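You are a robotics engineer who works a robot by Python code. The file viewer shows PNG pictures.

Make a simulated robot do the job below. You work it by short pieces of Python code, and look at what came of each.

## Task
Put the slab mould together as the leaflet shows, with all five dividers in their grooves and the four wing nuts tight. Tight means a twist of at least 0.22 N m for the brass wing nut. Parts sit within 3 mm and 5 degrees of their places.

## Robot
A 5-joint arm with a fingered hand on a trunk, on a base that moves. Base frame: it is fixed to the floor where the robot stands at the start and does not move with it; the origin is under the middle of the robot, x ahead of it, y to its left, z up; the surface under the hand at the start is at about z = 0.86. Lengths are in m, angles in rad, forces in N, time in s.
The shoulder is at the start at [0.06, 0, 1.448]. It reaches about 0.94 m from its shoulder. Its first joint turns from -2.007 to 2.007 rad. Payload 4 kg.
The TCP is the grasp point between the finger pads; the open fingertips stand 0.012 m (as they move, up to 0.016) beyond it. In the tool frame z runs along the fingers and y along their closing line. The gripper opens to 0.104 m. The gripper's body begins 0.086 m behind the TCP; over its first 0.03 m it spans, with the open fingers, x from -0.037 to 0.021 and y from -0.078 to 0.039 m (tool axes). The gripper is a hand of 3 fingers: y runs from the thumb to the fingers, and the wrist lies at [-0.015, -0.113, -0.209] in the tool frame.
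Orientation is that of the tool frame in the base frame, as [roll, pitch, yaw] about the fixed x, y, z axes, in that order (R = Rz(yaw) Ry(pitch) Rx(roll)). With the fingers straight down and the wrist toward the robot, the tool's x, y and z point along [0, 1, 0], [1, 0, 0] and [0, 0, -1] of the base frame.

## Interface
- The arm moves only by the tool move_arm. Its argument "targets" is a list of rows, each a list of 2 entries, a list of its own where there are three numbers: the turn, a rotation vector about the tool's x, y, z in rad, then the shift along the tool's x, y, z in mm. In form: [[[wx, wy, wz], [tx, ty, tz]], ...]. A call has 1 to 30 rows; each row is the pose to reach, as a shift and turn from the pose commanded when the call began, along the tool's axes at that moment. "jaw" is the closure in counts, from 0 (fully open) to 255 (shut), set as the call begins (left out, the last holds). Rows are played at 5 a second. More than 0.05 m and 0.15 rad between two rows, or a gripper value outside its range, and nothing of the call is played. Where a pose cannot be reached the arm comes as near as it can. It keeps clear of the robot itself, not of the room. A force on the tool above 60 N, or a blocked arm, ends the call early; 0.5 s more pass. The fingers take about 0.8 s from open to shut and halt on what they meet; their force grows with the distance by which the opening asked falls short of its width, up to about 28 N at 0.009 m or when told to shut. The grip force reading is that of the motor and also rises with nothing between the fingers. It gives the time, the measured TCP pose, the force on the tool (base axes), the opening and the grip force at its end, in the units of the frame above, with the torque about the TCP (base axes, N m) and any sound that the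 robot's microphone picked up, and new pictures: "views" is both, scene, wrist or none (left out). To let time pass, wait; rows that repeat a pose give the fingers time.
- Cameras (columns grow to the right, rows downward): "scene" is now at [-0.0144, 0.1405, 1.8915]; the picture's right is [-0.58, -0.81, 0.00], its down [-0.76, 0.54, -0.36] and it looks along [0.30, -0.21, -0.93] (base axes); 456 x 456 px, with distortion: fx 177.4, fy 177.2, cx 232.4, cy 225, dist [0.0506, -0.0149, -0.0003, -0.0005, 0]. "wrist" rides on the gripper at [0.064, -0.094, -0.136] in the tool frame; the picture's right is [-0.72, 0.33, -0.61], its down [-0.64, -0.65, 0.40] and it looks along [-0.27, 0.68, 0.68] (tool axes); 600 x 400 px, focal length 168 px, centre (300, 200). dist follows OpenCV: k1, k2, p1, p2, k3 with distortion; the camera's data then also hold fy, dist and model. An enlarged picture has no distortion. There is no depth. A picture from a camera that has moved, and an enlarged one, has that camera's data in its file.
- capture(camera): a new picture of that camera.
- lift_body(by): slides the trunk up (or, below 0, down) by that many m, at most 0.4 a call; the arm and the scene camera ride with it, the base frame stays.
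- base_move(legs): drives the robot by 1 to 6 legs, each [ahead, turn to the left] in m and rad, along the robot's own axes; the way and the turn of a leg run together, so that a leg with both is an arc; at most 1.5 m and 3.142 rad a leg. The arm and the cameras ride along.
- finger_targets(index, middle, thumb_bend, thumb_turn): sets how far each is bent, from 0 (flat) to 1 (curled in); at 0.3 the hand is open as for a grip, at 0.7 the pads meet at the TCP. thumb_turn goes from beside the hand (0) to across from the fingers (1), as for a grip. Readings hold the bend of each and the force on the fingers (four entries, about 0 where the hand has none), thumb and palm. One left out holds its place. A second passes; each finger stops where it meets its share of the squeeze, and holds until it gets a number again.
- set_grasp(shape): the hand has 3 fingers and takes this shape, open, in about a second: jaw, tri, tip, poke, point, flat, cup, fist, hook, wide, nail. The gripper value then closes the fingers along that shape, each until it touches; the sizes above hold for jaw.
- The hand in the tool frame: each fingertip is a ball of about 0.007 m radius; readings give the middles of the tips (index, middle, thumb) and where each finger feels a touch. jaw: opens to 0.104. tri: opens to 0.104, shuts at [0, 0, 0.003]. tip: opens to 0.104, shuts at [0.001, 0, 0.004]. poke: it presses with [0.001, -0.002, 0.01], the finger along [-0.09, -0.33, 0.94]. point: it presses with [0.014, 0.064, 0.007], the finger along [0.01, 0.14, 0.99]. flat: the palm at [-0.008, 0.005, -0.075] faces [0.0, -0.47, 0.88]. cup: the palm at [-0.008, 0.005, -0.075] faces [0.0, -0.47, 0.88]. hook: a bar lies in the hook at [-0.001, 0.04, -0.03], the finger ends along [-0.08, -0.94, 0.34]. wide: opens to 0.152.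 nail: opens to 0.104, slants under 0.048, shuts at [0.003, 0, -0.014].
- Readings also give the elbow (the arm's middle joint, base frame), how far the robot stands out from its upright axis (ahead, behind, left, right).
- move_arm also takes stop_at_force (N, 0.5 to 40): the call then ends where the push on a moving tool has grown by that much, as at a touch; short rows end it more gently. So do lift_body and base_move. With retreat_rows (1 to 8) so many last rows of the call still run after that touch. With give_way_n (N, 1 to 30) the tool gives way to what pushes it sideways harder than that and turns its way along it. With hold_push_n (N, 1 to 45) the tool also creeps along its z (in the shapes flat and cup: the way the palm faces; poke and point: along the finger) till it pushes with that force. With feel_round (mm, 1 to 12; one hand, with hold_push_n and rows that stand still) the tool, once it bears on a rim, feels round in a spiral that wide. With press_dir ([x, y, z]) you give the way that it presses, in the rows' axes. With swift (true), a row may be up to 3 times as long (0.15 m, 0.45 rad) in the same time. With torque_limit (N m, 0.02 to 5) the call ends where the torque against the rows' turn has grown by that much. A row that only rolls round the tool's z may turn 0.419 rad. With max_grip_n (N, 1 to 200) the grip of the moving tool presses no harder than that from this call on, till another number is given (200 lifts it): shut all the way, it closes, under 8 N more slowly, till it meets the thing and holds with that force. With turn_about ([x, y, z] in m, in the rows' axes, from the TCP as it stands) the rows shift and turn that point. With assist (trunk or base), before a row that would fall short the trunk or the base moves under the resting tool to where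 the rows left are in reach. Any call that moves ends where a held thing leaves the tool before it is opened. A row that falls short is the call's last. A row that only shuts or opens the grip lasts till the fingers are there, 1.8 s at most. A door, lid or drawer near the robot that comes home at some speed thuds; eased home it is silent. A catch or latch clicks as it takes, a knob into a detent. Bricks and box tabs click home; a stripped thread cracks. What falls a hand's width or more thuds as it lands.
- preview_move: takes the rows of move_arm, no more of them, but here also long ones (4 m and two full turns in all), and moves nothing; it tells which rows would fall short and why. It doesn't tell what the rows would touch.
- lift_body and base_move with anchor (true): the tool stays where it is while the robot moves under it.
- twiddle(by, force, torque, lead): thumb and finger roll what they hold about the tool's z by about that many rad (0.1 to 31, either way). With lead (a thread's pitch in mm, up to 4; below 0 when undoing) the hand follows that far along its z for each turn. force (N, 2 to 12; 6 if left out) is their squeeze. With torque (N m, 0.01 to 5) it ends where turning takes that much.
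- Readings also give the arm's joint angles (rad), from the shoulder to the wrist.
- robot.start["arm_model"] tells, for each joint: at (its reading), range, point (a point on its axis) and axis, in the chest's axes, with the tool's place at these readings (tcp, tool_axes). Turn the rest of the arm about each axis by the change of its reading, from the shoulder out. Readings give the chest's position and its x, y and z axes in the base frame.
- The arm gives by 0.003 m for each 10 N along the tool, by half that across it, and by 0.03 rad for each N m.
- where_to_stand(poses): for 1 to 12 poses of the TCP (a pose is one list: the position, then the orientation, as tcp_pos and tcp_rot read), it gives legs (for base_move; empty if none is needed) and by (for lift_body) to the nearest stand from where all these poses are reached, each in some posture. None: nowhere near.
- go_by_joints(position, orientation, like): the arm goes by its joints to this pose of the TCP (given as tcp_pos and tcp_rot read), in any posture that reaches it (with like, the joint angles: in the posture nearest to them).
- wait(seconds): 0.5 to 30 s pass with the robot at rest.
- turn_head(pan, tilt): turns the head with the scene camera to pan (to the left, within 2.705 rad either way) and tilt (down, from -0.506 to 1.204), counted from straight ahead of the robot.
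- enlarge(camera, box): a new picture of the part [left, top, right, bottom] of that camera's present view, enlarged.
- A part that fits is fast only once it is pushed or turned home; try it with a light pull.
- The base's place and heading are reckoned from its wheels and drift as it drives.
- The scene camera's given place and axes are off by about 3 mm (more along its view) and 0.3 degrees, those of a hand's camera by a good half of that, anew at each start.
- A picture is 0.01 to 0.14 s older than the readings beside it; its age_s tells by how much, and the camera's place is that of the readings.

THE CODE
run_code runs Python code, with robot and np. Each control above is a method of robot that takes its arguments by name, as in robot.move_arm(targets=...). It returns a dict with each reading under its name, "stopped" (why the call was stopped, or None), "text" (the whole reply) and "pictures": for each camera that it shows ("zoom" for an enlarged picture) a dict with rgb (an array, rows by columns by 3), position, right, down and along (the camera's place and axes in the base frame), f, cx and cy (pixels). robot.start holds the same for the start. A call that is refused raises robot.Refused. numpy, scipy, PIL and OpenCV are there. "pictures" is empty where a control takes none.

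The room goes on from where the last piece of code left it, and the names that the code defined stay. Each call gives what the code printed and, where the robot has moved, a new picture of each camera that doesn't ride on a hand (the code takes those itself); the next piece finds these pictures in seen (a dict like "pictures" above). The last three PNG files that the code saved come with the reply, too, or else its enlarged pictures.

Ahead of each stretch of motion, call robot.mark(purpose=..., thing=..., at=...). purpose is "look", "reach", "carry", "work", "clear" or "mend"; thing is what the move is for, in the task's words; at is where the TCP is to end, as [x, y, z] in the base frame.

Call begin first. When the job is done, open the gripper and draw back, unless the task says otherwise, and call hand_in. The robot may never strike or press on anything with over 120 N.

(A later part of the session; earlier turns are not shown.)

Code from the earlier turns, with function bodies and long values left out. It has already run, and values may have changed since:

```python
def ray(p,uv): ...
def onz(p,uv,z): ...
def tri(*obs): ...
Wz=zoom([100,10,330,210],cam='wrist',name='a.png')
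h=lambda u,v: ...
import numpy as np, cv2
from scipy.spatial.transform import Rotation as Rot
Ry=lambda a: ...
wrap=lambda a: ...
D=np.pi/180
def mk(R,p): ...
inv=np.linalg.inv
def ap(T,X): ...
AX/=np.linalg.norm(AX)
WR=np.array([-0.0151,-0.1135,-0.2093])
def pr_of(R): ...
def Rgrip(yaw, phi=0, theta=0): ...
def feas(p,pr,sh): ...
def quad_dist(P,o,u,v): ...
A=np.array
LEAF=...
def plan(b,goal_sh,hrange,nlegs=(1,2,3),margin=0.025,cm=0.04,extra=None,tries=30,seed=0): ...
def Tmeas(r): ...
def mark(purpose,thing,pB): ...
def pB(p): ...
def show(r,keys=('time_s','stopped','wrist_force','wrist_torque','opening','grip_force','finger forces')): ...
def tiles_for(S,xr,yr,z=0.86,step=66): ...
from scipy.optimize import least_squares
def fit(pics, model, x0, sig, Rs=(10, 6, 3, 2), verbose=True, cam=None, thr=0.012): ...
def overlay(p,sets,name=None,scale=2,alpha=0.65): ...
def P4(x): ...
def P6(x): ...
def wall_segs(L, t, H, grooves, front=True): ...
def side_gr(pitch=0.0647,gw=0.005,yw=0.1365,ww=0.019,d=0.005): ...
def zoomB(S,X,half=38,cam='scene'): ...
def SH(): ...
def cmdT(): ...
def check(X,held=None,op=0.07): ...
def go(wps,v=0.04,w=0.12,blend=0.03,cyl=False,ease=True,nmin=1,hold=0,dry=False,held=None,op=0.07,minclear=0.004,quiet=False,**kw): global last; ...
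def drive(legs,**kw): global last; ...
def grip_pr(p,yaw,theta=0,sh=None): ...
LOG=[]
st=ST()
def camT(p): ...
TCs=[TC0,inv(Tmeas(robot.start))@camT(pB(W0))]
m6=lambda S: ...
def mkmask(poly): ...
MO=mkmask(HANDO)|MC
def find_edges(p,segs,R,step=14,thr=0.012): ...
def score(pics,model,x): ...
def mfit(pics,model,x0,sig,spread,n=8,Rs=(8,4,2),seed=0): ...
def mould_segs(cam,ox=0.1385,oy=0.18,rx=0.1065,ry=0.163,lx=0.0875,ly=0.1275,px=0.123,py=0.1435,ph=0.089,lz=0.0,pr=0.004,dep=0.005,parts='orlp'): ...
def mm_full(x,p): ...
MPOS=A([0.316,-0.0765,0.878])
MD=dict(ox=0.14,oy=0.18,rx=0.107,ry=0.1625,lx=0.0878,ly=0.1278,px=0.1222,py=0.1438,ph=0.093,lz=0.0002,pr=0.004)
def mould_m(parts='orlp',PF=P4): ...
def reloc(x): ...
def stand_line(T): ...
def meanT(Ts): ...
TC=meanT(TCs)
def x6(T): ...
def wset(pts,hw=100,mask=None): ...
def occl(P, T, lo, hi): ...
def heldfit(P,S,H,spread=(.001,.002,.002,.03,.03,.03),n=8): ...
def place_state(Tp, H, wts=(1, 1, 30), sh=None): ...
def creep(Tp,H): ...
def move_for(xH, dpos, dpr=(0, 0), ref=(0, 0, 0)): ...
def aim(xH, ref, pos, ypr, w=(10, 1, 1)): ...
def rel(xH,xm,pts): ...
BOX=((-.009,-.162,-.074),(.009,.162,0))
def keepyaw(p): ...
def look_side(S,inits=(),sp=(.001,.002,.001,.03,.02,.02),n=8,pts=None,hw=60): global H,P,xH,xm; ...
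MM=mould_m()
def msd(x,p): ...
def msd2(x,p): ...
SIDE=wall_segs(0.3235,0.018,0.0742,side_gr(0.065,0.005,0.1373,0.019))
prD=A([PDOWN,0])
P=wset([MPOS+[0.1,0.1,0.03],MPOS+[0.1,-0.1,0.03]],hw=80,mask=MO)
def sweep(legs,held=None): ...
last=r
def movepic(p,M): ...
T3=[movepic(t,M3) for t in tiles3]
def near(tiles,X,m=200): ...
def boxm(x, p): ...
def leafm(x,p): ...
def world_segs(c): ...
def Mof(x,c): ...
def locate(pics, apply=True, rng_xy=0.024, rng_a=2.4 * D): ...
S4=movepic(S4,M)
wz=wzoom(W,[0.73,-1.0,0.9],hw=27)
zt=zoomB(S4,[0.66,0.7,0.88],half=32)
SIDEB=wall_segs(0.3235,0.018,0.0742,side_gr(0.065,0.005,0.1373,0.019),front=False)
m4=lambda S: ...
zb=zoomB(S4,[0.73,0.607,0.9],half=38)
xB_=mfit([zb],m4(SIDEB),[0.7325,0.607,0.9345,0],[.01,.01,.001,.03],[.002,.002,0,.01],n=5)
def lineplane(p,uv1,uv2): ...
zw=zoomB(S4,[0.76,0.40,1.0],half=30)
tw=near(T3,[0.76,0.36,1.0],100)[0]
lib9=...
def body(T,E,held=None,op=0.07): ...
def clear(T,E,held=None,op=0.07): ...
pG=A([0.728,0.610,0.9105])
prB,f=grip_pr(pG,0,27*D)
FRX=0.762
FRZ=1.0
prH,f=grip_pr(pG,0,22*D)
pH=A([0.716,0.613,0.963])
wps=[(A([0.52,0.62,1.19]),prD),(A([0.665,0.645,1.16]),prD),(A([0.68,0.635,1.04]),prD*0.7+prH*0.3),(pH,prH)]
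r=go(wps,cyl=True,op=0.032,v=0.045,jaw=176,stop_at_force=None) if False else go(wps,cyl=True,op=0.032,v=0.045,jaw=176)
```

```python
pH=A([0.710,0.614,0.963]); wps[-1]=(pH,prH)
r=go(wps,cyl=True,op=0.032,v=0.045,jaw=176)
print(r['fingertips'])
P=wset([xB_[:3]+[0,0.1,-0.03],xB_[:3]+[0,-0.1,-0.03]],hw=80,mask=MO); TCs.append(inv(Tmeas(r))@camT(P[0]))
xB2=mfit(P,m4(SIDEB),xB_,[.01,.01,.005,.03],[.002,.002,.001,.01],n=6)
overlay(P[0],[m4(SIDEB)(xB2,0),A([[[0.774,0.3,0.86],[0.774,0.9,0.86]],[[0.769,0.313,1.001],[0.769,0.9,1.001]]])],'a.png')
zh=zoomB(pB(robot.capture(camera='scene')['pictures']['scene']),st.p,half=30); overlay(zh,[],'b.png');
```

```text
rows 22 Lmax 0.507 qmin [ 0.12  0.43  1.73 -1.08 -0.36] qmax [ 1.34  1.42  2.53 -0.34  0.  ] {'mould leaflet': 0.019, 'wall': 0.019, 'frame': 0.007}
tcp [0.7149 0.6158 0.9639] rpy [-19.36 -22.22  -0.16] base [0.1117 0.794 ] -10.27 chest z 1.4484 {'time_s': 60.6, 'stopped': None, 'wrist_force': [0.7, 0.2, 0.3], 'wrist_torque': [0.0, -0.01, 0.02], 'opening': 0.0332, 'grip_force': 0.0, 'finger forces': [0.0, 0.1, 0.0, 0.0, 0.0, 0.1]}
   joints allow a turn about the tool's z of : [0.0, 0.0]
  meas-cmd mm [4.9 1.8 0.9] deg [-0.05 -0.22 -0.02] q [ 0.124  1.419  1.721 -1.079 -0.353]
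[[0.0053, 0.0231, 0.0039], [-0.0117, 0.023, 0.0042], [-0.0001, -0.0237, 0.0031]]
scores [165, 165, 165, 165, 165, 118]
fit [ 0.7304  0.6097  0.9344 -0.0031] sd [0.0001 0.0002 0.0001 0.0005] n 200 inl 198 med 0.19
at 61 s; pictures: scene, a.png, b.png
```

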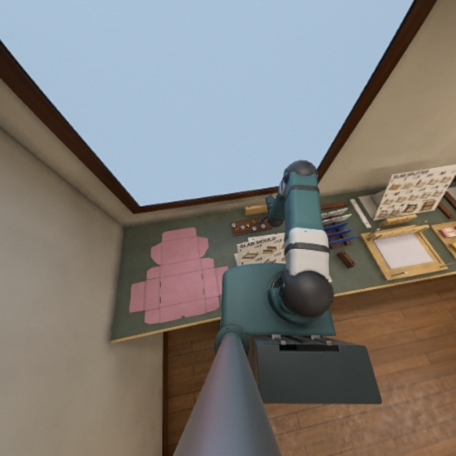

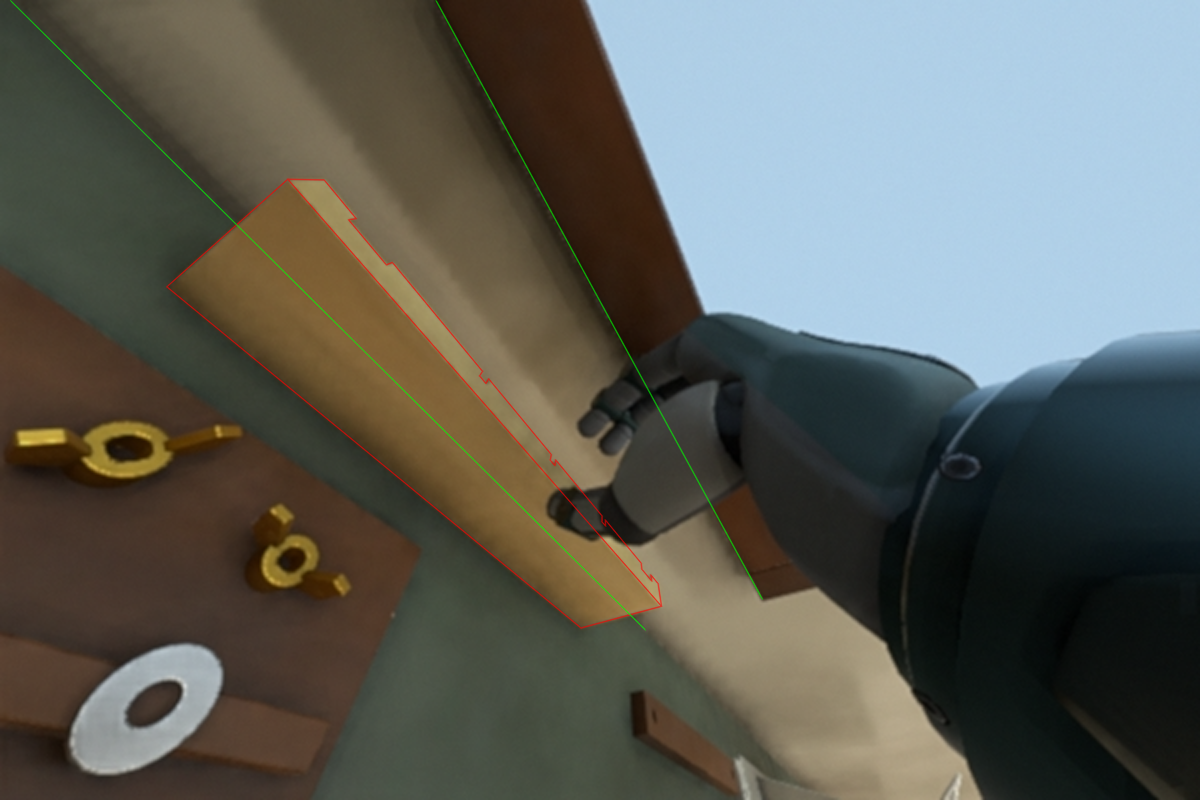

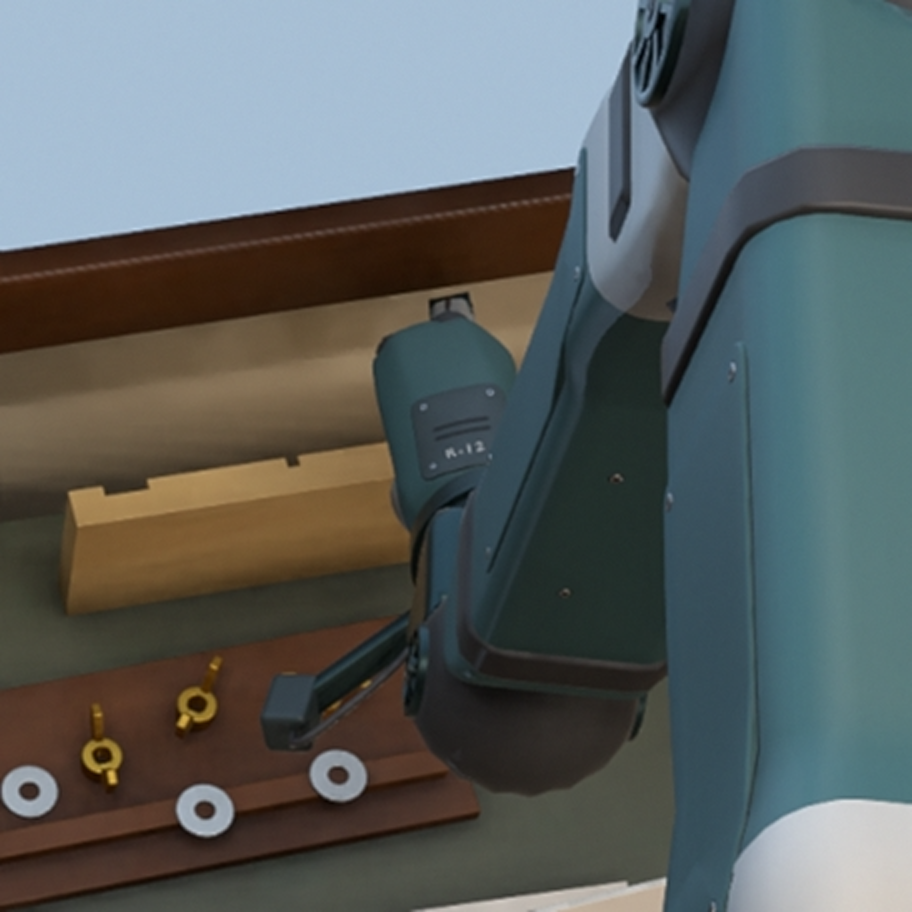

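```python
lib10 = r'''
def sync(P=None,k=0.8):
    Ts=[Tmeas(last)]+([camT(P[0])@inv(TC)] if P else []); T=meanT(Ts); d=T[:3,3]-st.p
    st.p=st.p+k*d; pr=pr_of(T[:3,:3])[0]; st.pr=st.pr+0.4*(pr-st.pr)*(np.abs(pr-st.pr)<0.05); print('  sync mm',(d*1000).round(1),[(t[:3,3]*1000).round(1) for t in Ts])
'''
open('lib10.py','w').write(lib10); exec(lib10)
TC=meanT(TCs); print(TC[:3,3],np.std([t[:3,3] for t in TCs],0))
sync(P)
pG=A([0.7290,0.6097,0.9105]); prB,f=grip_pr(pG,-0.003,24*D)
r=go([(pG+[-0.001,0.001,0.03],prB),(pG,prB)],v=0.015,blend=0.008,op=0.032,minclear=-0.002,stop_at_force=6)
P=wset([xB_[:3]+[0,0.0,-0.02]],hw=70,mask=MO); overlay(P[1],[m4(SIDEB)(xB2,0)],'a.png')
assert not r['stopped']
r=go([(st.p,None)],jaw=255,max_grip_n=14,quiet=True); show(r); print(r['fingertips'])
P=wset([xB_[:3]+[0,0.1,-0.03],xB_[:3]+[0,-0.1,-0.03]],hw=80); overlay(P[0],[m4(SIDEB)(xB2,0)],'b.png');
```

```text
[ 0.0639 -0.0955 -0.1347] [0.0012 0.0009 0.0007]
  sync mm [4.1 1.6 0.7] [array([714.9, 615.8, 963.9]), array([713.4, 615.5, 963.5])]
rows 6 Lmax 0.559 qmin [ 0.12  1.43  1.5  -1.08 -0.35] qmax [ 0.13  1.6   1.7  -1.07 -0.35] {'mould leaflet': 0.025, 'wall': 0.002, 'frame': -0.003}
Traceback (most recent call last):
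  File "code46", line 11, in <module>
    r=go([(pG+[-0.001,0.001,0.03],prB),(pG,prB)],v=0.015,blend=0.008,op=0.032,minclear=-0.002,stop_at_force=6)
Exception: too close
at 61 s; pictures: none, as the robot has not moved
```

```python
FRX=0.768
pG=A([0.7285,0.6097,0.9105]); prB,f=grip_pr(pG,-0.003,26*D)
r=go([(pG+[-0.001,0.001,0.03],prB),(pG,prB)],v=0.015,blend=0.008,op=0.032,minclear=0.0,stop_at_force=6)
P=wset([xB_[:3]+[0,0.0,-0.02]],hw=70,mask=MO); overlay(P[1],[m4(SIDEB)(xB2,0)],'a.png')
assert not r['stopped']
r=go([(st.p,None)],jaw=255,max_grip_n=14,quiet=True); show(r); print(r['fingertips'])
P=wset([xB_[:3]+[0,0.1,-0.03],xB_[:3]+[0,-0.1,-0.03]],hw=80); overlay(P[0],[m4(SIDEB)(xB2,0)],'b.png');
```

```text
rows 6 Lmax 0.560 qmin [ 0.12  1.44  1.49 -1.13 -0.35] qmax [ 0.13  1.62  1.7  -1.09 -0.34] {'mould leaflet': 0.024, 'wall': 0.004, 'frame': 0.004}
tcp [0.7299 0.6102 0.9117] rpy [-19.96 -25.94  -0.02] base [0.1118 0.7941] -10.27 chest z 1.4484 {'time_s': 63.2, 'stopped': None, 'wrist_force': [0.0, 0.0, 0.2], 'wrist_torque': [0.05, 0.01, 0.03], 'opening': 0.0332, 'grip_force': 0.1, 'finger forces': [0.0, 0.0, 0.0, 0.0, 0.0, 0.0]}
   joints allow a turn about the tool's z of : [0.0, 0.0]
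  meas-cmd mm [1.4 0.5 1.2] deg [-0.07  0.06  0.12] q [ 0.127  1.613  1.497 -1.114 -0.346]
tcp [0.7295 0.6088 0.9124] rpy [-20.   -25.82   0.02] base [0.1117 0.7942] -10.27 chest z 1.4484 {'time_s': 65.3, 'stopped': None, 'wrist_force': [0.5, 0.4, 0.4], 'wrist_torque': [0.02, 0.02, 0.0], 'opening': 0.0185, 'grip_force': 14.2, 'finger forces': [7.8, 2.3, 0.1, 0.1, 10.7, 0.0]}
   mean force : [0.03, 0.16, 0.1]
   touch : [[0.0056, 0.01, 0.0025], [-0.012, 0.0118, 0.0007], [0.0011, -0.0101, 0.0038]]
   joints allow a turn about the tool's z of : [0.0, 0.0]
[[0.0045, 0.014, 0.0041], [-0.0115, 0.0172, 0.0035], [-0.0004, -0.0156, 0.0034]]
at 65 s; pictures: scene, a.png, b.png
```

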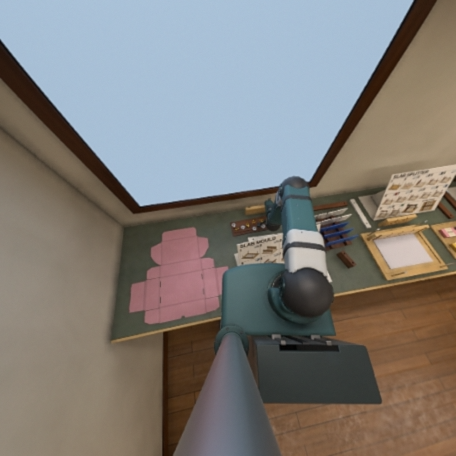

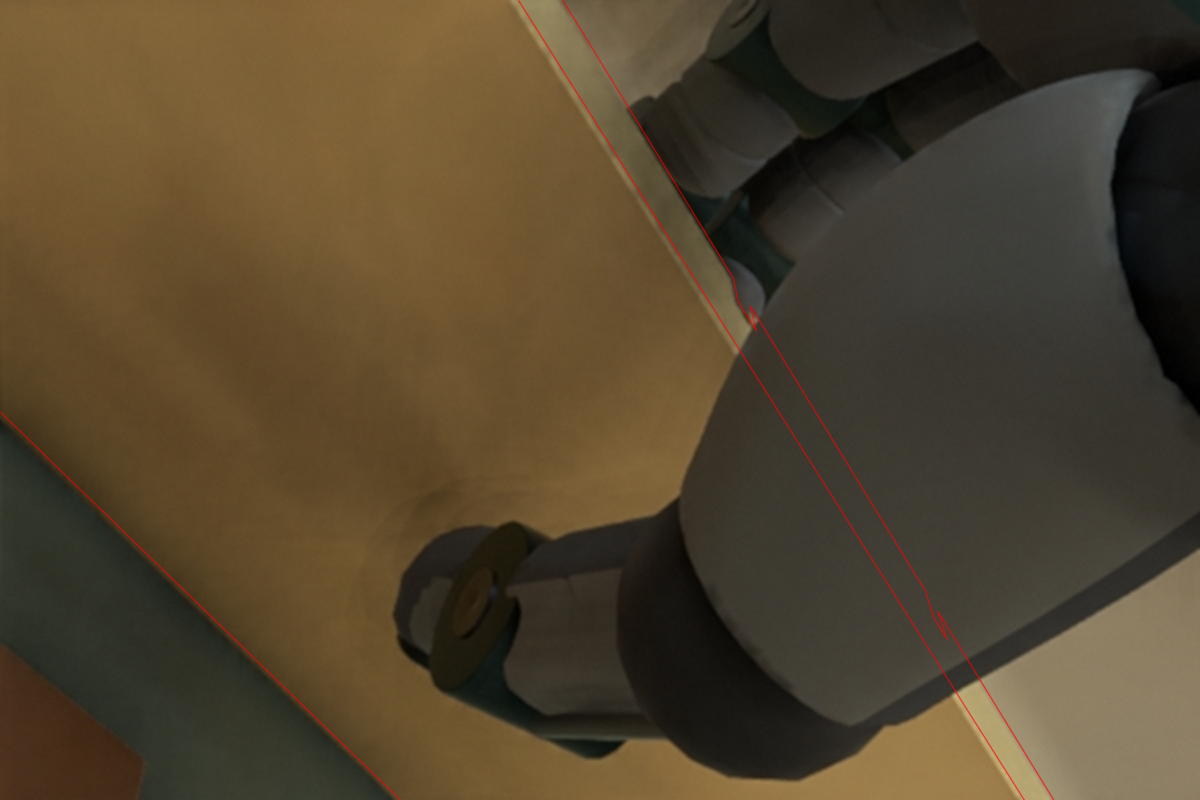

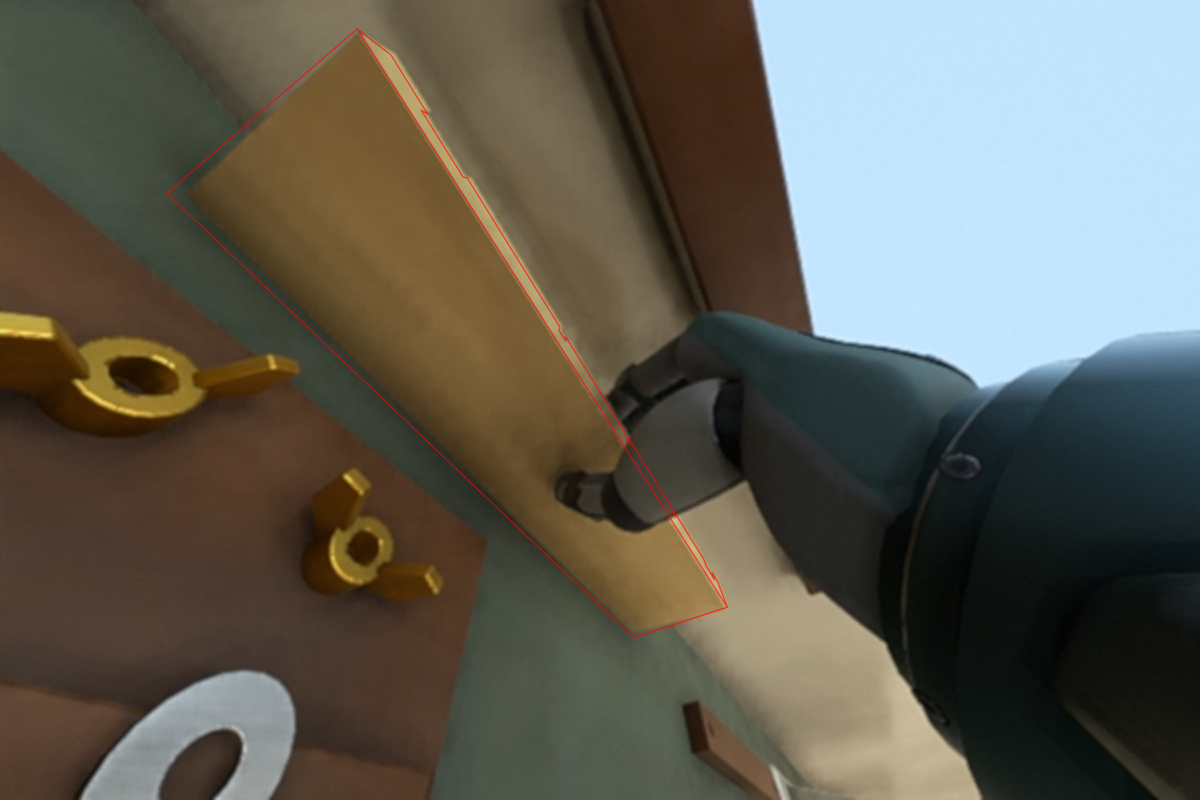

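```python
mark('carry','second long side wall',[0.2186,-0.0765,0.925])
Tw=camT(P[0])@inv(TC); H=inv(Tw)@P4(xB2)
xH,H=heldfit(P,SIDEB,H@mk(Ry(-0.08),[0.001,0,0]),n=10)
prH,f=grip_pr(pG,-0.003,22*D)
r=go([(st.p+[-0.003,0,0.02],None),(A([0.708,0.613,0.975]),prH)],v=0.02,blend=0.01,op=0.018,stop_at_force=8)
P=wset([st.p+[0,0.1,-0.02],st.p+[0,-0.1,-0.02]],hw=90)
xH,H=heldfit(P,SIDEB,H,spread=(.001,.002,.002,.06,.04,.08),n=20)
overlay(P[0],[ap(P6(xH),SIDEB)],'a.png'); print(H, r['fingertips'])
```

```text
scores [176, 176, 176, 153, 132, 102, 53, 34, 33, 32]
fit [ 0.729   0.6088  0.9347 -0.0052  0.003  -0.0719] sd [0.0002 0.0002 0.0001 0.0009 0.0005 0.0023] n 206 inl 196 med 0.13
  in-hand change mm [-2.4 -0.9  0.6] deg [ 0.16  0.46 -0.12]  part yaw,roll,pitch [-0.3   0.17 -4.12]
rows 6 Lmax 0.555 qmin [ 0.13  1.38  1.52 -1.13 -0.35] qmax [ 0.13  1.6   1.77 -1.09 -0.34] {'mould leaflet': 0.017, 'wall': 0.007, 'frame': 0.01}
tcp [0.709  0.6133 0.9741] rpy [-18.92 -22.16  -0.65] base [0.112 0.794] -10.27 chest z 1.4483 {'time_s': 68.5, 'stopped': None, 'wrist_force': [-0.6, 0.1, -2.3], 'wrist_torque': [-0.02, 0.0, 0.0], 'opening': 0.0172, 'grip_force': 13.7, 'finger forces': [8.3, 2.2, 0.1, 0.0, 10.9, 0.0]}
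   touch : [[0.0048, 0.0087, 0.0025], [-0.0117, 0.0113, 0.0018], [0.001, -0.0099, 0.0037]]
   joints allow a turn about the tool's z of : [0.0, 0.0]
  meas-cmd mm [ 1.   0.3 -0.9] deg [ 0.2  -0.16 -0.09] q [ 0.131  1.384  1.765 -1.086 -0.349]
scores [179, 139, 86, 80, 80, 79, 74, 65, 58, 47, 36, 32, 29, 29, 26, 26, 24, 23, 23, 19]
fit [ 0.7058  0.6125  0.9968  0.0523  0.0269 -0.1229] sd [0.0002 0.0002 0.0001 0.001  0.0006 0.0022] n 211 inl 199 med 0.12
  in-hand change mm [-3.2 -0.7 -1.5] deg [ 0.65 -6.59  3.5 ]  part yaw,roll,pitch [ 3.    1.54 -7.04]
[[ 0.1431  0.927  -0.3466 -0.0088]
 [ 0.9638 -0.0509  0.2619  0.0051]
 [ 0.2251 -0.3715 -0.9007 -0.0197]
 [ 0.      0.      0.      1.    ]] [[0.0053, 0.0136, 0.0024], [-0.0115, 0.0172, 0.0035], [-0.0004, -0.0156, 0.0034]]
at 68 s; pictures: scene, a.png
```

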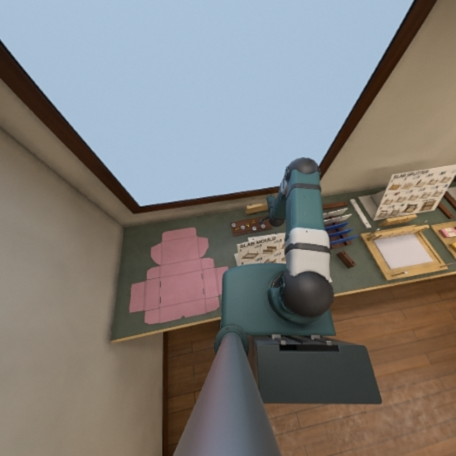

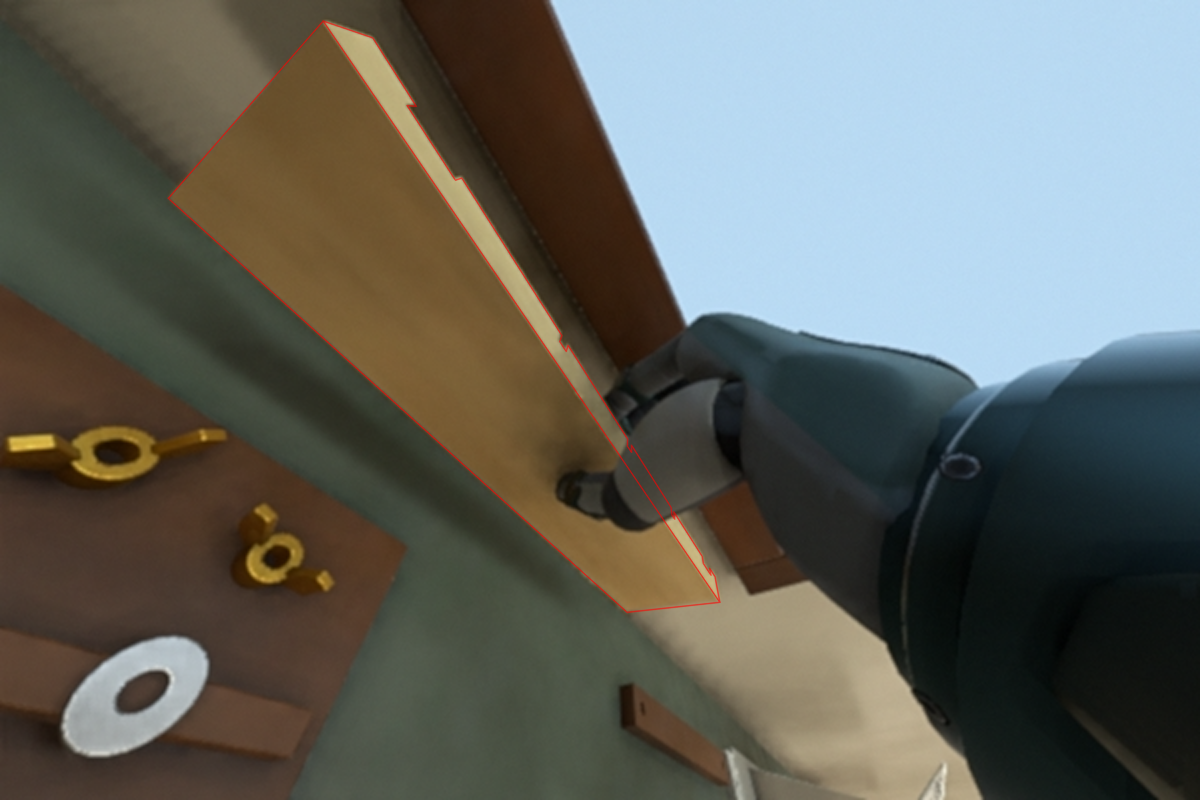

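```python
def heldpts(H,lo,hi): return ap(H,A([[x,y,z] for x in(lo[0],hi[0]) for y in np.linspace(lo[1],hi[1],7) for z in(lo[2],hi[2])]))
held=heldpts(H,*BOX)
pr10=pr_of(Rgrip(0,-18*D,10*D))[0]
r=go([(A([0.688,0.625,1.06]),pr10),(A([0.685,0.625,1.17]),pr10),(A([0.62,0.64,1.205]),pr10)],v=0.035,blend=0.02,op=0.018,held=held)
P=wset([st.p+[0,0.1,-0.02],st.p+[0,-0.1,-0.02]],hw=90)
xH,H=heldfit(P,SIDEB,H@mk(Ry(-0.05),[0,0,0]),spread=(.001,.002,.002,.06,.04,.08),n=20)
overlay(P[0],[ap(P6(xH),SIDEB)],'a.png'); print(H, r['fingertips'])
```

```text
rows 10 Lmax 0.487 qmin [ 0.12  0.52  1.81 -1.05 -0.41] qmax [ 0.13  1.33  2.4  -0.61 -0.36] {'mould leaflet': 0.021, 'wall': 0.025, 'frame': 0.019}
tcp [0.6204 0.64   1.2051] rpy [-17.87  -9.97   1.02] base [0.1118 0.7941] -10.27 chest z 1.4483 {'time_s': 70.8, 'stopped': None, 'wrist_force': [0.9, -0.6, -2.8], 'wrist_torque': [0.03, 0.0, 0.03], 'opening': 0.0169, 'grip_force': 13.7, 'finger forces': [8.8, 2.1, 0.0, 0.1, 10.9, 0.1]}
   touch : [[0.0065, 0.0091, 0.0036], [-0.0122, 0.0118, 0.0019], [0.0006, -0.0091, 0.0038]]
   joints allow a turn about the tool's z of : [0.0, 0.0]
  meas-cmd mm [ 0.4 -0.   0.1] deg [ 0.13  0.03 -0.11] q [ 0.127  0.522  2.4   -0.653 -0.405]
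scores [187, 187, 187, 187, 187, 187, 187, 187, 97, 95, 81, 78, 32, 30, 29, 23, 21, 20, 20, 16]
fit [0.6205 0.6397 1.2263 0.0731 0.0772 0.0276] sd [0.0002 0.0002 0.0001 0.0007 0.0007 0.0017] n 214 inl 202 med 0.11
  in-hand change mm [-0.3  0.1 -1. ] deg [ 1.05 -0.44 -0.53]  part yaw,roll,pitch [4.19 4.42 1.58]
[[ 0.1143  0.9215 -0.3712 -0.0084]
 [ 0.9777 -0.038   0.2068  0.0046]
 [ 0.1764 -0.3865 -0.9052 -0.0189]
 [ 0.      0.      0.      1.    ]] [[0.0055, 0.0134, 0.0034], [-0.0115, 0.0172, 0.0035], [-0.0003, -0.0144, 0.003]]
at 71 s; pictures: scene, a.png
```

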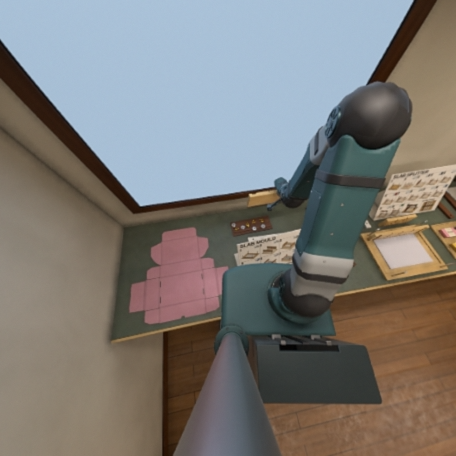

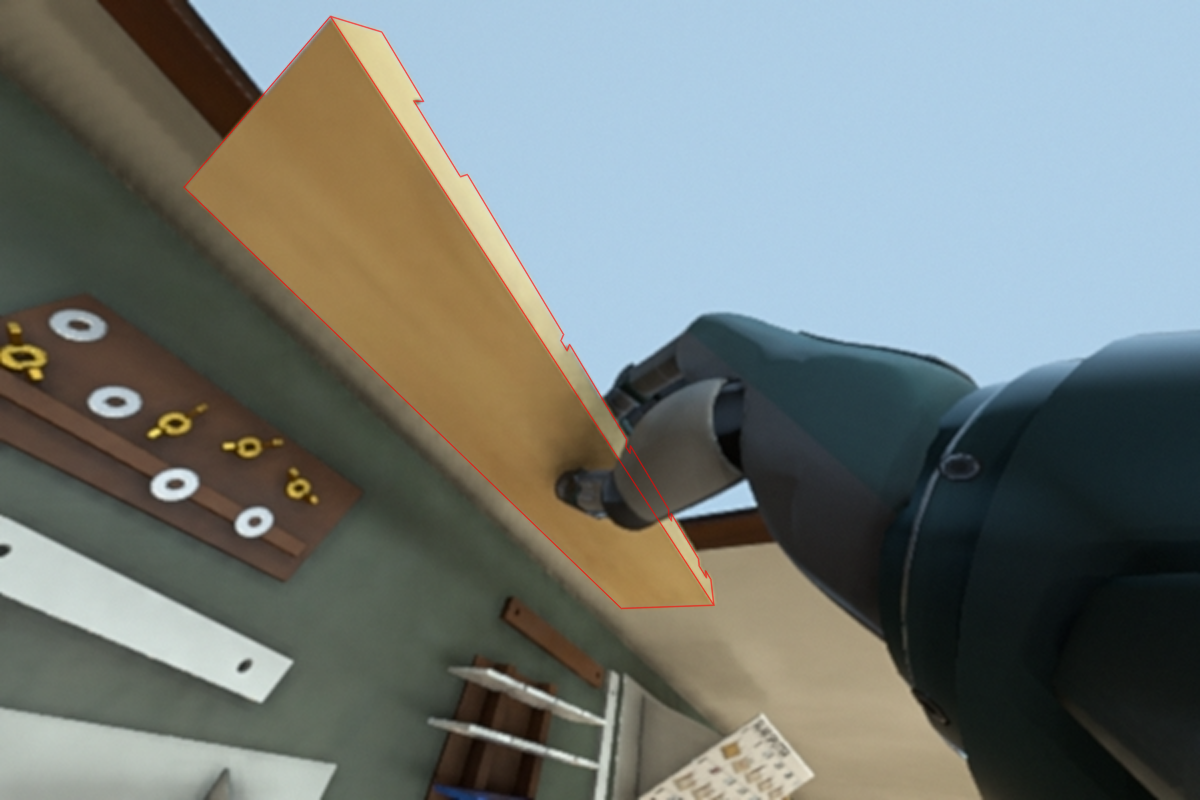

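```python
SB=[0,0,-0.0742]
Tent=mk(Rot.from_euler('xyz',[-6.5*D,0,2.5*D]).as_matrix(),[0.2186,-0.0765,0.965])@inv(H)
o,e=stand_line(Tent); g=o-e*0.43; print(o,e,g)
legs=plan(st.base,g,(-100*D,-10*D),nlegs=(1,2,3),tries=20)
held=heldpts(H,*BOX)
assert sweep(legs,held)>0.015
r=drive(legs)
S=pB(r['pictures']['scene']); tl=tiles_for(S,(0.2,0.75),(-0.6,0.9)); M=locate(tl); print(st.base,st.base[2]/D,SH(),g)
S=movepic(S,M); overlay(S,[world_segs(S['position'])],'a.png');
```

```text
[ 0.2219 -0.0714  1.1064] [ 0.8982 -0.4395  0.    ] [-0.1643  0.1176  1.1064]
legs [[-0.346, -1.589], [0.88, 0.168]] end [-0.163  0.178] hd -91.7 clear 0.020 col 0.048 cost 8.2
sweep {'mould leaflet': 0.032, 'splitter leaflet': 0.444, 'mailer leaflet': 0.727, 'wall': 0.094, 'frame': 0.088} hand ends [-0.239 -0.348  1.205]
tcp [-0.2772 -0.346   1.2045] rpy [-17.87  -9.91 -81.85] base [-0.1874  0.1764] -93.16 chest z 1.4483 {'time_s': 79.7, 'stopped': None, 'wrist_force': [-0.5, 0.8, -2.7], 'wrist_torque': [-0.02, -0.02, 0.01], 'opening': 0.0164, 'grip_force': 13.6, 'finger forces': [9.0, 1.5, 0.2, 0.0, 10.5, 0.0]}
   touch : [[0.0062, 0.0092, 0.0029], [-0.0116, 0.0122, 0.0032], [0.0007, -0.0084, 0.0023]]
   cut short : leg 1
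fit [-0.0151  0.0048 -0.0204] sd [0.0001 0.0001 0.0002] n 800 inl 650 med 0.48
  seen offset mm [-15.1   4.8] deg -1.17
[-0.1722  0.1719 -1.6055] -91.98966387812682 [-0.1743  0.112   1.4483] [-0.1643  0.1176  1.1064]
at 80 s; pictures: scene, a.png
```

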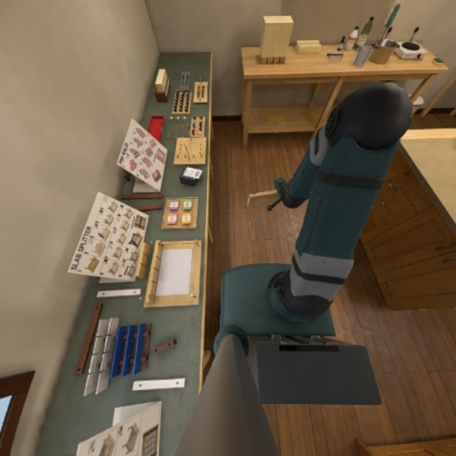

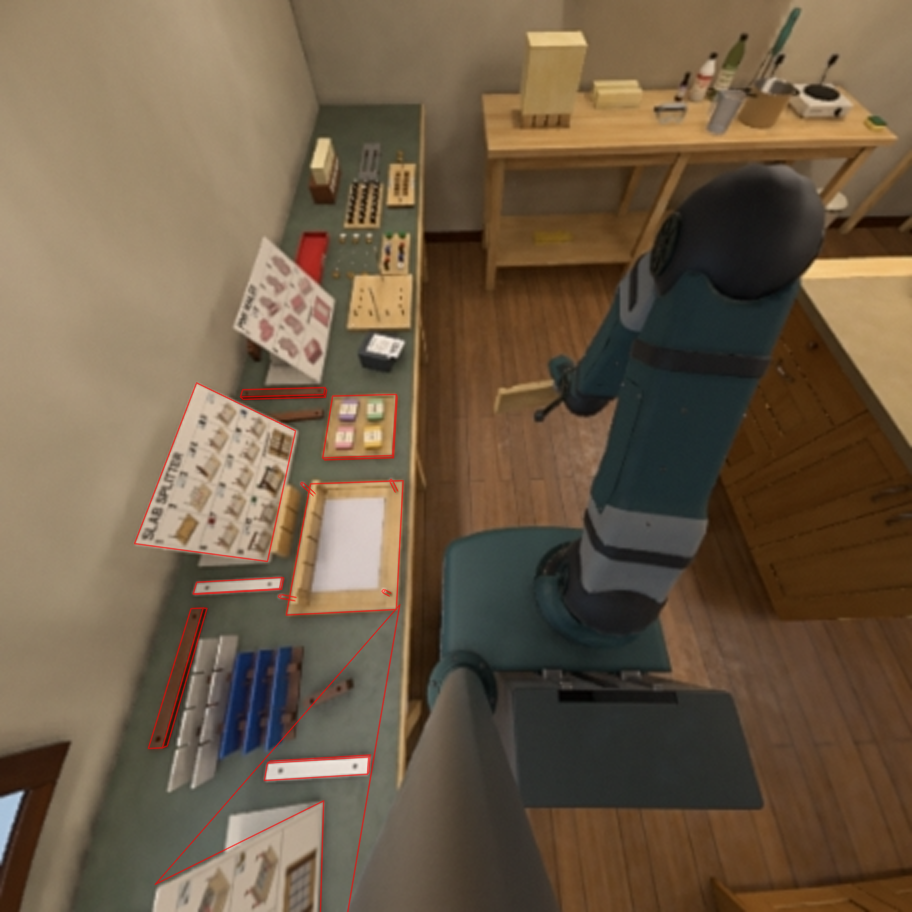

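```python
print(LOG[-1])
zs=zoomB(S,MPOS); xms=fit([zs],mould_m(),np.r_[MPOS,0],[.01,.01,.001,.02],(8,4,2)); overlay(zs,[mould_m()(xms,zs)],'a.png')
Tw=cmdT(); P=wset([ap(Tw@H,[0,0.1,-0.03]),ap(Tw@H,[0,-0.1,-0.03])],hw=90)
xH,H=heldfit(P,SIDEB,H,spread=(.001,.002,.002,.04,.03,.04),n=12)
Tent=mk(Rot.from_euler('xyz',[-6.5*D,0,2.5*D]).as_matrix(),[0.2186,-0.0765,0.965]); print(place_state(Tent,H))
```

```text
time_s: 79.7
tcp_pos: [-0.4664, -0.0484, 1.2045]
tcp_rot: [2.96, 0.307, -0.661]
wrist_force: [-0.5, 0.8, -2.7]
wrist_torque: [-0.02, -0.02, 0.01]
opening: 0.0164
grip_force: 13.6
shape: jaw
bend: [0.66, 0.63, 0.65, 1.0]
finger forces: [9.0, 1.5, 0.2, 0.0, 10.5, 0.0]
fingertips: [[0.0055, 0.0134, 0.0034], [-0.0107, 0.0172, 0.0042], [-0.0008, -0.0143, 0.0016]]
touch: [[0.0062, 0.0092, 0.0029], [-0.0116, 0.0122, 0.0032], [0.0007, -0.0084, 0.0023]]
joint angles: [0.129, 0.522, 0.0, 2.398, 0.0, -0.651, -0.407]
elbow: [-0.2489, 0.1116, 1.7215]
trunk travel left (down, up): [-0.961, 0.029]
robot x, y, heading: [-0.0493, 0.2754, -2.37]
stands out: [0.579, 0.286, 0.326, 0.326]
chest position: [-0.0453, 0.2735, 1.4483]
chest axes: [[-0.7194, -0.6946, -0.0005], [0.6946, -0.7194, 0.0], [-0.0004, -0.0004, 1.0]]
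head pan, tilt: [0.0, 1.1]
cut short: leg 1
fit [ 0.3151 -0.0766  0.8786  0.0014] sd [0.0002 0.0001 0.0004 0.0008] n 239 inl 234 med 0.12
scores [165, 164, 162, 122, 101, 100, 93, 47, 35, 34, 24, 24]
fit [-0.2543 -0.3547  1.2263 -1.338   0.1003  0.0397] sd [0.0002 0.0002 0.0001 0.0008 0.0007 0.0019] n 207 inl 197 med 0.22
  in-hand change mm [ 0.6 -0.5  0.2] deg [1.3  0.68 0.87]  part yaw,roll,pitch [-76.66   5.75   2.28]
(array([ 0.2188, -0.0772,  0.9437]), array([ 2.1348, -0.551 ]), array([ 2.8968, -1.8705,  0.0049]))
at 80 s; pictures: a.png
```

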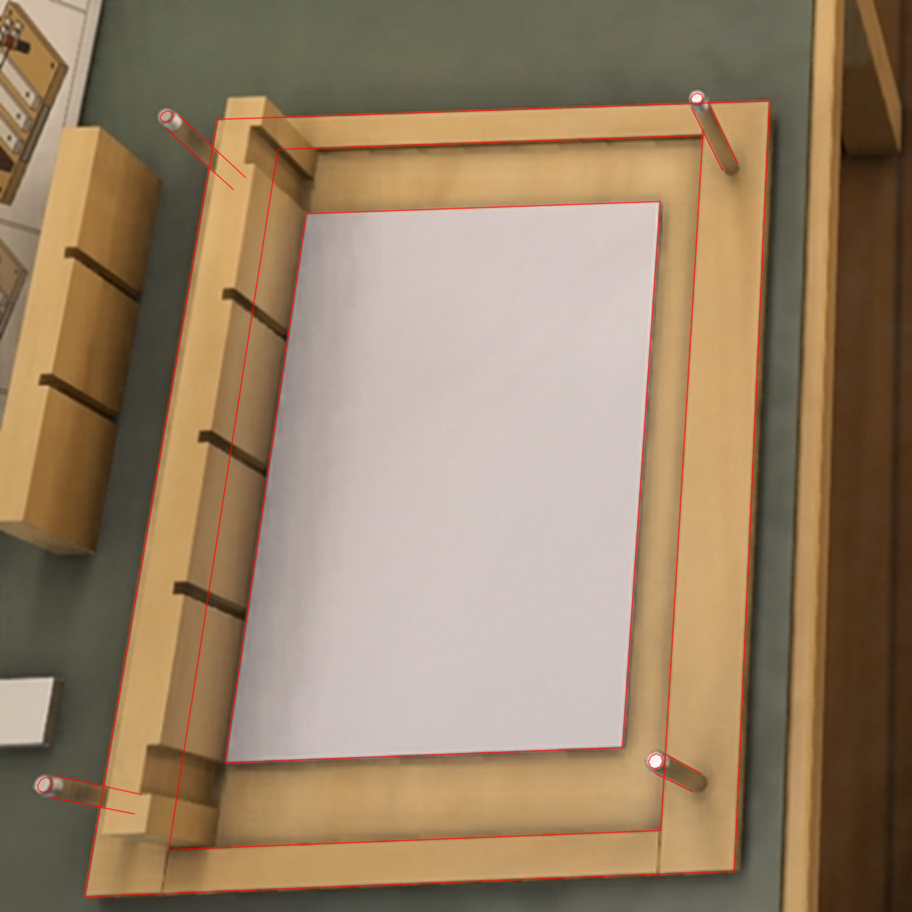

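```python
reloc(xms); xm=np.r_[MPOS,0.]
def Tpart(ref,pos,ypr):
    R=Rot.from_euler('xyz',A([ypr[1],ypr[2],ypr[0]])*D).as_matrix(); return mk(R,A(pos)-R@A(ref))
def aimH(H,ref,pos,ypr,w=(10,1,1)): return aim(x6(cmdT()@H),ref,pos,ypr,w)
ENDS=[(0,0.16175,-0.0742),(0,0,-0.0742),(0,-0.16175,-0.0742)]
def aimH(H,ref,pos,ypr,w=(10,1,1)):
    T=Tpart(ref,pos,ypr)@inv(H)
    def rr(z):
        T=feas(z[:3],z[3:],SH())@H; return np.r_[(ap(T,ref)-pos)*1e4,wrap(x6(T)[3:]-A(ypr)*D)/D*A(w)]
    z=least_squares(rr,np.r_[T[:3,3],pr_of(T[:3,:3])[0]]).x; T=feas(z[:3],z[3:],SH())@H
    print('aim',z[:3].round(4),z[3:].round(3),'part ypr',(x6(T)[3:]/D).round(2)); return z[:3],z[3:]
p,pr=aimH(H,ENDS[0],MPOS+[-0.085,0.156,0.018],(3,-6.3,0),(0.1,5,5))
held=heldpts(H,*BOX)
r=go([(A([p[0]-0.01,p[1]-0.015,1.085]),pr),(p,pr)],cyl=True,v=0.04,blend=0.02,held=held,op=0.018)
def look_side(S,inits=(),sp=(.001,.002,.001,.04,.025,.025),n=10,pts=None,hw=60,show_=(1,3)):
    global P,xH,H,xm
    Tp=cmdT()@H
    P=wset([ap(Tp,q) for q in (pts or LOOK)],hw=hw)
    Tw=camT(P[0])@inv(TC); best=None; rng=np.random.default_rng(1)
    for x0 in [x6(Tw@H)]+[A(i,float) for i in inits]:
        for i in range(n):
            x=fit(P[:1],m6(S),x0+(i>0)*rng.normal(size=6)*A(sp),[.01,.01,.01,.05,.05,.1],(9,5,2),verbose=False); s=score(P[:1],m6(S),x)
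            if best is None or s>best[0]: best=(s,x)
    xH=fit(P,m6(S),best[1],[.01,.01,.01,.05,.05,.1],(6,3,2)); Hn=inv(Tw)@P6(xH); d=inv(H)@Hn; H=Hn
    print('  in-hand change mm',(d[:3,3]*1000).round(1),'deg',(Rot.from_matrix(d[:3,:3]).as_rotvec()/D).round(2))
    Po=occl(P,P6(xH),*BOX); xm=fit(Po[:1],MM,xm,[.01,.01,.003,.02],(5,3),verbose=False); xm=fit(Po,MM,xm,[.01,.01,.003,.02],(8,4,2)); rel(xH,xm,ENDS)
    for i,nm in zip(show_,'abc'): overlay(P[i],[MM(xm,P[0]),ap(P6(xH),S)],nm+'.png',alpha=0.45)
LOOK=[(0,0.13,-0.06),(0,0,-0.05),(0,-0.13,-0.06)]
def MM(x,p):
    T=P4(x); S=mould_segs(ap(inv(T),p['position']),parts='orlp',**MD)
    return ap(T,np.vstack([S]+EXTRA))
EXTRA=[ap(mk(np.eye(3),[0.0976,0,0.0692]),SIDE[np.abs(SIDE[:,:,2]).min(1)<0.01])]
look_side(SIDEB,show_=(0,1))
```

```text
aim [ 0.2491 -0.0738  0.9663] [ 2.141 -0.618] part ypr [ 6.92 -6.3  -0.  ]
rows 20 Lmax 0.430 qmin [-1.21  0.53  2.03 -1.27 -0.62] qmax [ 0.1   1.38  2.4  -0.67 -0.41] {}
tcp [ 0.2505 -0.0726  0.9659] rpy [-30.14 -13.09   5.49] base [-0.1709  0.1734] -92.10 chest z 1.4474 {'time_s': 84.6, 'stopped': None, 'wrist_force': [0.6, 0.0, -2.1], 'wrist_torque': [-0.01, 0.01, 0.0], 'opening': 0.0163, 'grip_force': 14.1, 'finger forces': [8.5, 2.5, 0.0, 0.0, 11.1, 0.0]}
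   touch : [[0.0053, 0.0096, 0.0029], [-0.0111, 0.011, 0.0024], [0.0015, -0.008, 0.0031]]
   joints allow a turn about the tool's z of : [0.0, 0.0]
  meas-cmd mm [ 1.4  1.1 -0.4] deg [-0.07 -0.2  -0.07] q [-1.21   1.377  2.03  -1.269 -0.618]
fit [ 0.2487 -0.0708  0.9888  0.1222 -0.0647 -0.0653] sd [0.0002 0.0002 0.0001 0.001  0.001  0.0016] n 191 inl 186 med 0.20
  in-hand change mm [-1. -1. -1.] deg [ 2.71 -3.44 -0.2 ]
fit [ 0.3115 -0.075   0.8783 -0.0014] sd [0.0001 0.0001 0.0001 0.0004] n 220 inl 211 med 0.25
  rel mould mm [[-76.6, 160.3, 26.2], [-57.4, -0.0, 36.6], [-38.2, -160.3, 47.0]] ypr [ 7.08 -3.71 -3.74]
at 85 s; pictures: scene, a.png, b.png
```

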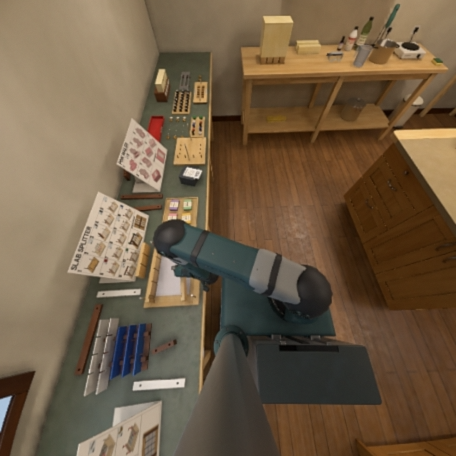

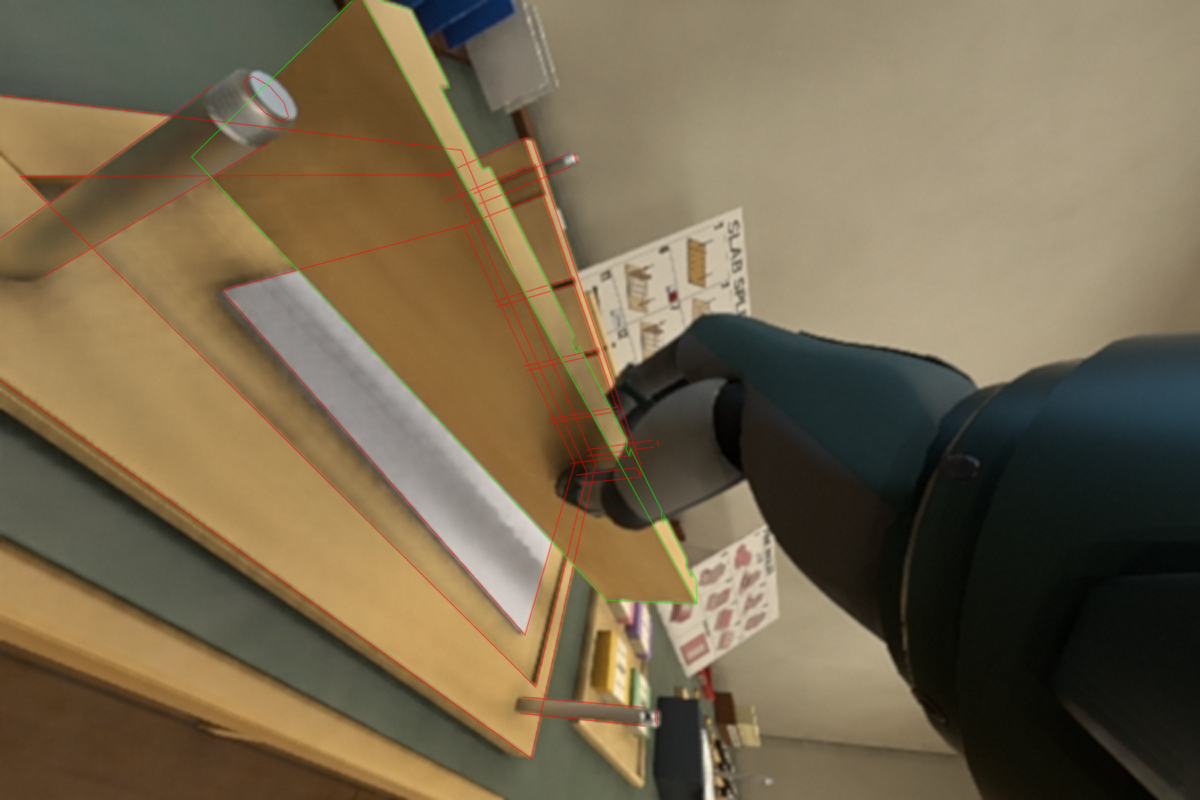

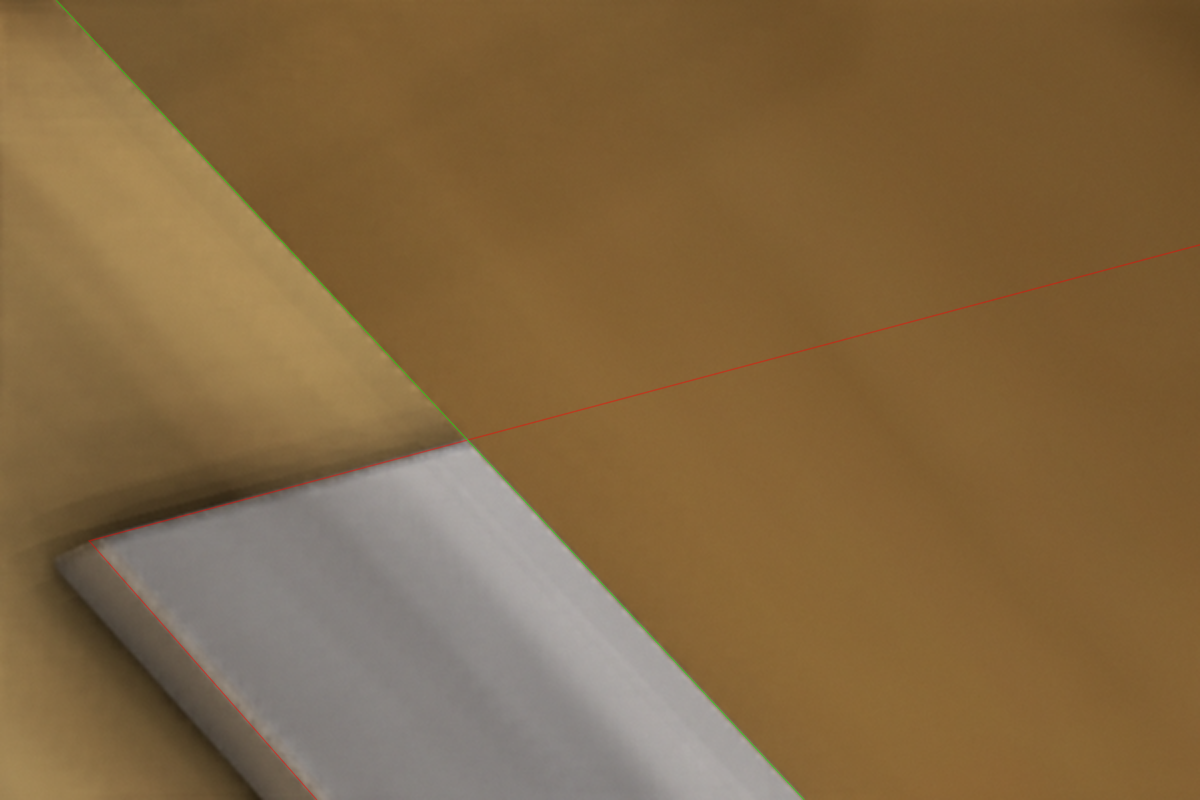

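```python
sync(P)
p,pr=aim(xH,ENDS[2],ap(P4(xm),[-0.089,-0.1565,0.007]),(-2.5,6,0),(1,3,3))
r=go([(p,pr)],v=0.015,w=0.06,held=heldpts(H,*BOX),op=0.018,stop_at_force=6)
LOOK=[(0,0.15,-0.05),(0,0,-0.05),(0,-0.14,-0.06)]
look_side(SIDEB,show_=(0,3))
```

```text
sync mm [0.8 1.8 0.9] [array([250.5, -72.6, 965.9]), array([249.4, -71.3, 968.5])]
aim [ 0.2246 -0.0764  0.9546] [ 2.274 -0.464] part ypr [-1.12  6.14 -0.06]
rows 6 Lmax 0.428 qmin [-1.21  1.34  2.04 -1.25 -0.6 ] qmax [-1.17  1.37  2.06 -1.12 -0.46] {}
tcp [ 0.2235 -0.0762  0.9549] rpy [-20.31  -8.85  -3.96] base [-0.1709  0.1734] -92.10 chest z 1.4474 {'time_s': 86.5, 'stopped': None, 'wrist_force': [0.5, 0.4, -3.3], 'wrist_torque': [0.0, 0.02, -0.02], 'opening': 0.0163, 'grip_force': 13.9, 'finger forces': [8.5, 2.5, 0.0, 0.1, 11.1, 0.1]}
   touch : [[0.007, 0.0098, 0.0029], [-0.01, 0.0112, 0.0026], [0.0013, -0.0081, 0.0029]]
   joints allow a turn about the tool's z of : [0.0, 0.0]
  meas-cmd mm [-1.1  0.3  0.3] deg [-0.09  0.12 -0.02] q [-1.166  1.339  2.056 -1.121 -0.464]
fit [ 0.2255 -0.0788  0.9763 -0.0187  0.0967 -0.0045] sd [0.0002 0.0001 0.0001 0.0008 0.0008 0.0017] n 203 inl 192 med 0.18
  in-hand change mm [-0.4  0.1  0.1] deg [-0.75 -0.47 -0.02]
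fit [ 0.3135 -0.076   0.8781 -0.0028] sd [0.0001 0.     0.0001 0.0005] n 273 inl 203 med 0.29
  rel mould mm [[-85.1, 165.1, 40.0], [-87.6, 4.1, 24.4], [-90.0, -156.9, 8.8]] ypr [-0.91  5.54 -0.26]
at 86 s; pictures: scene, a.png, b.png
```

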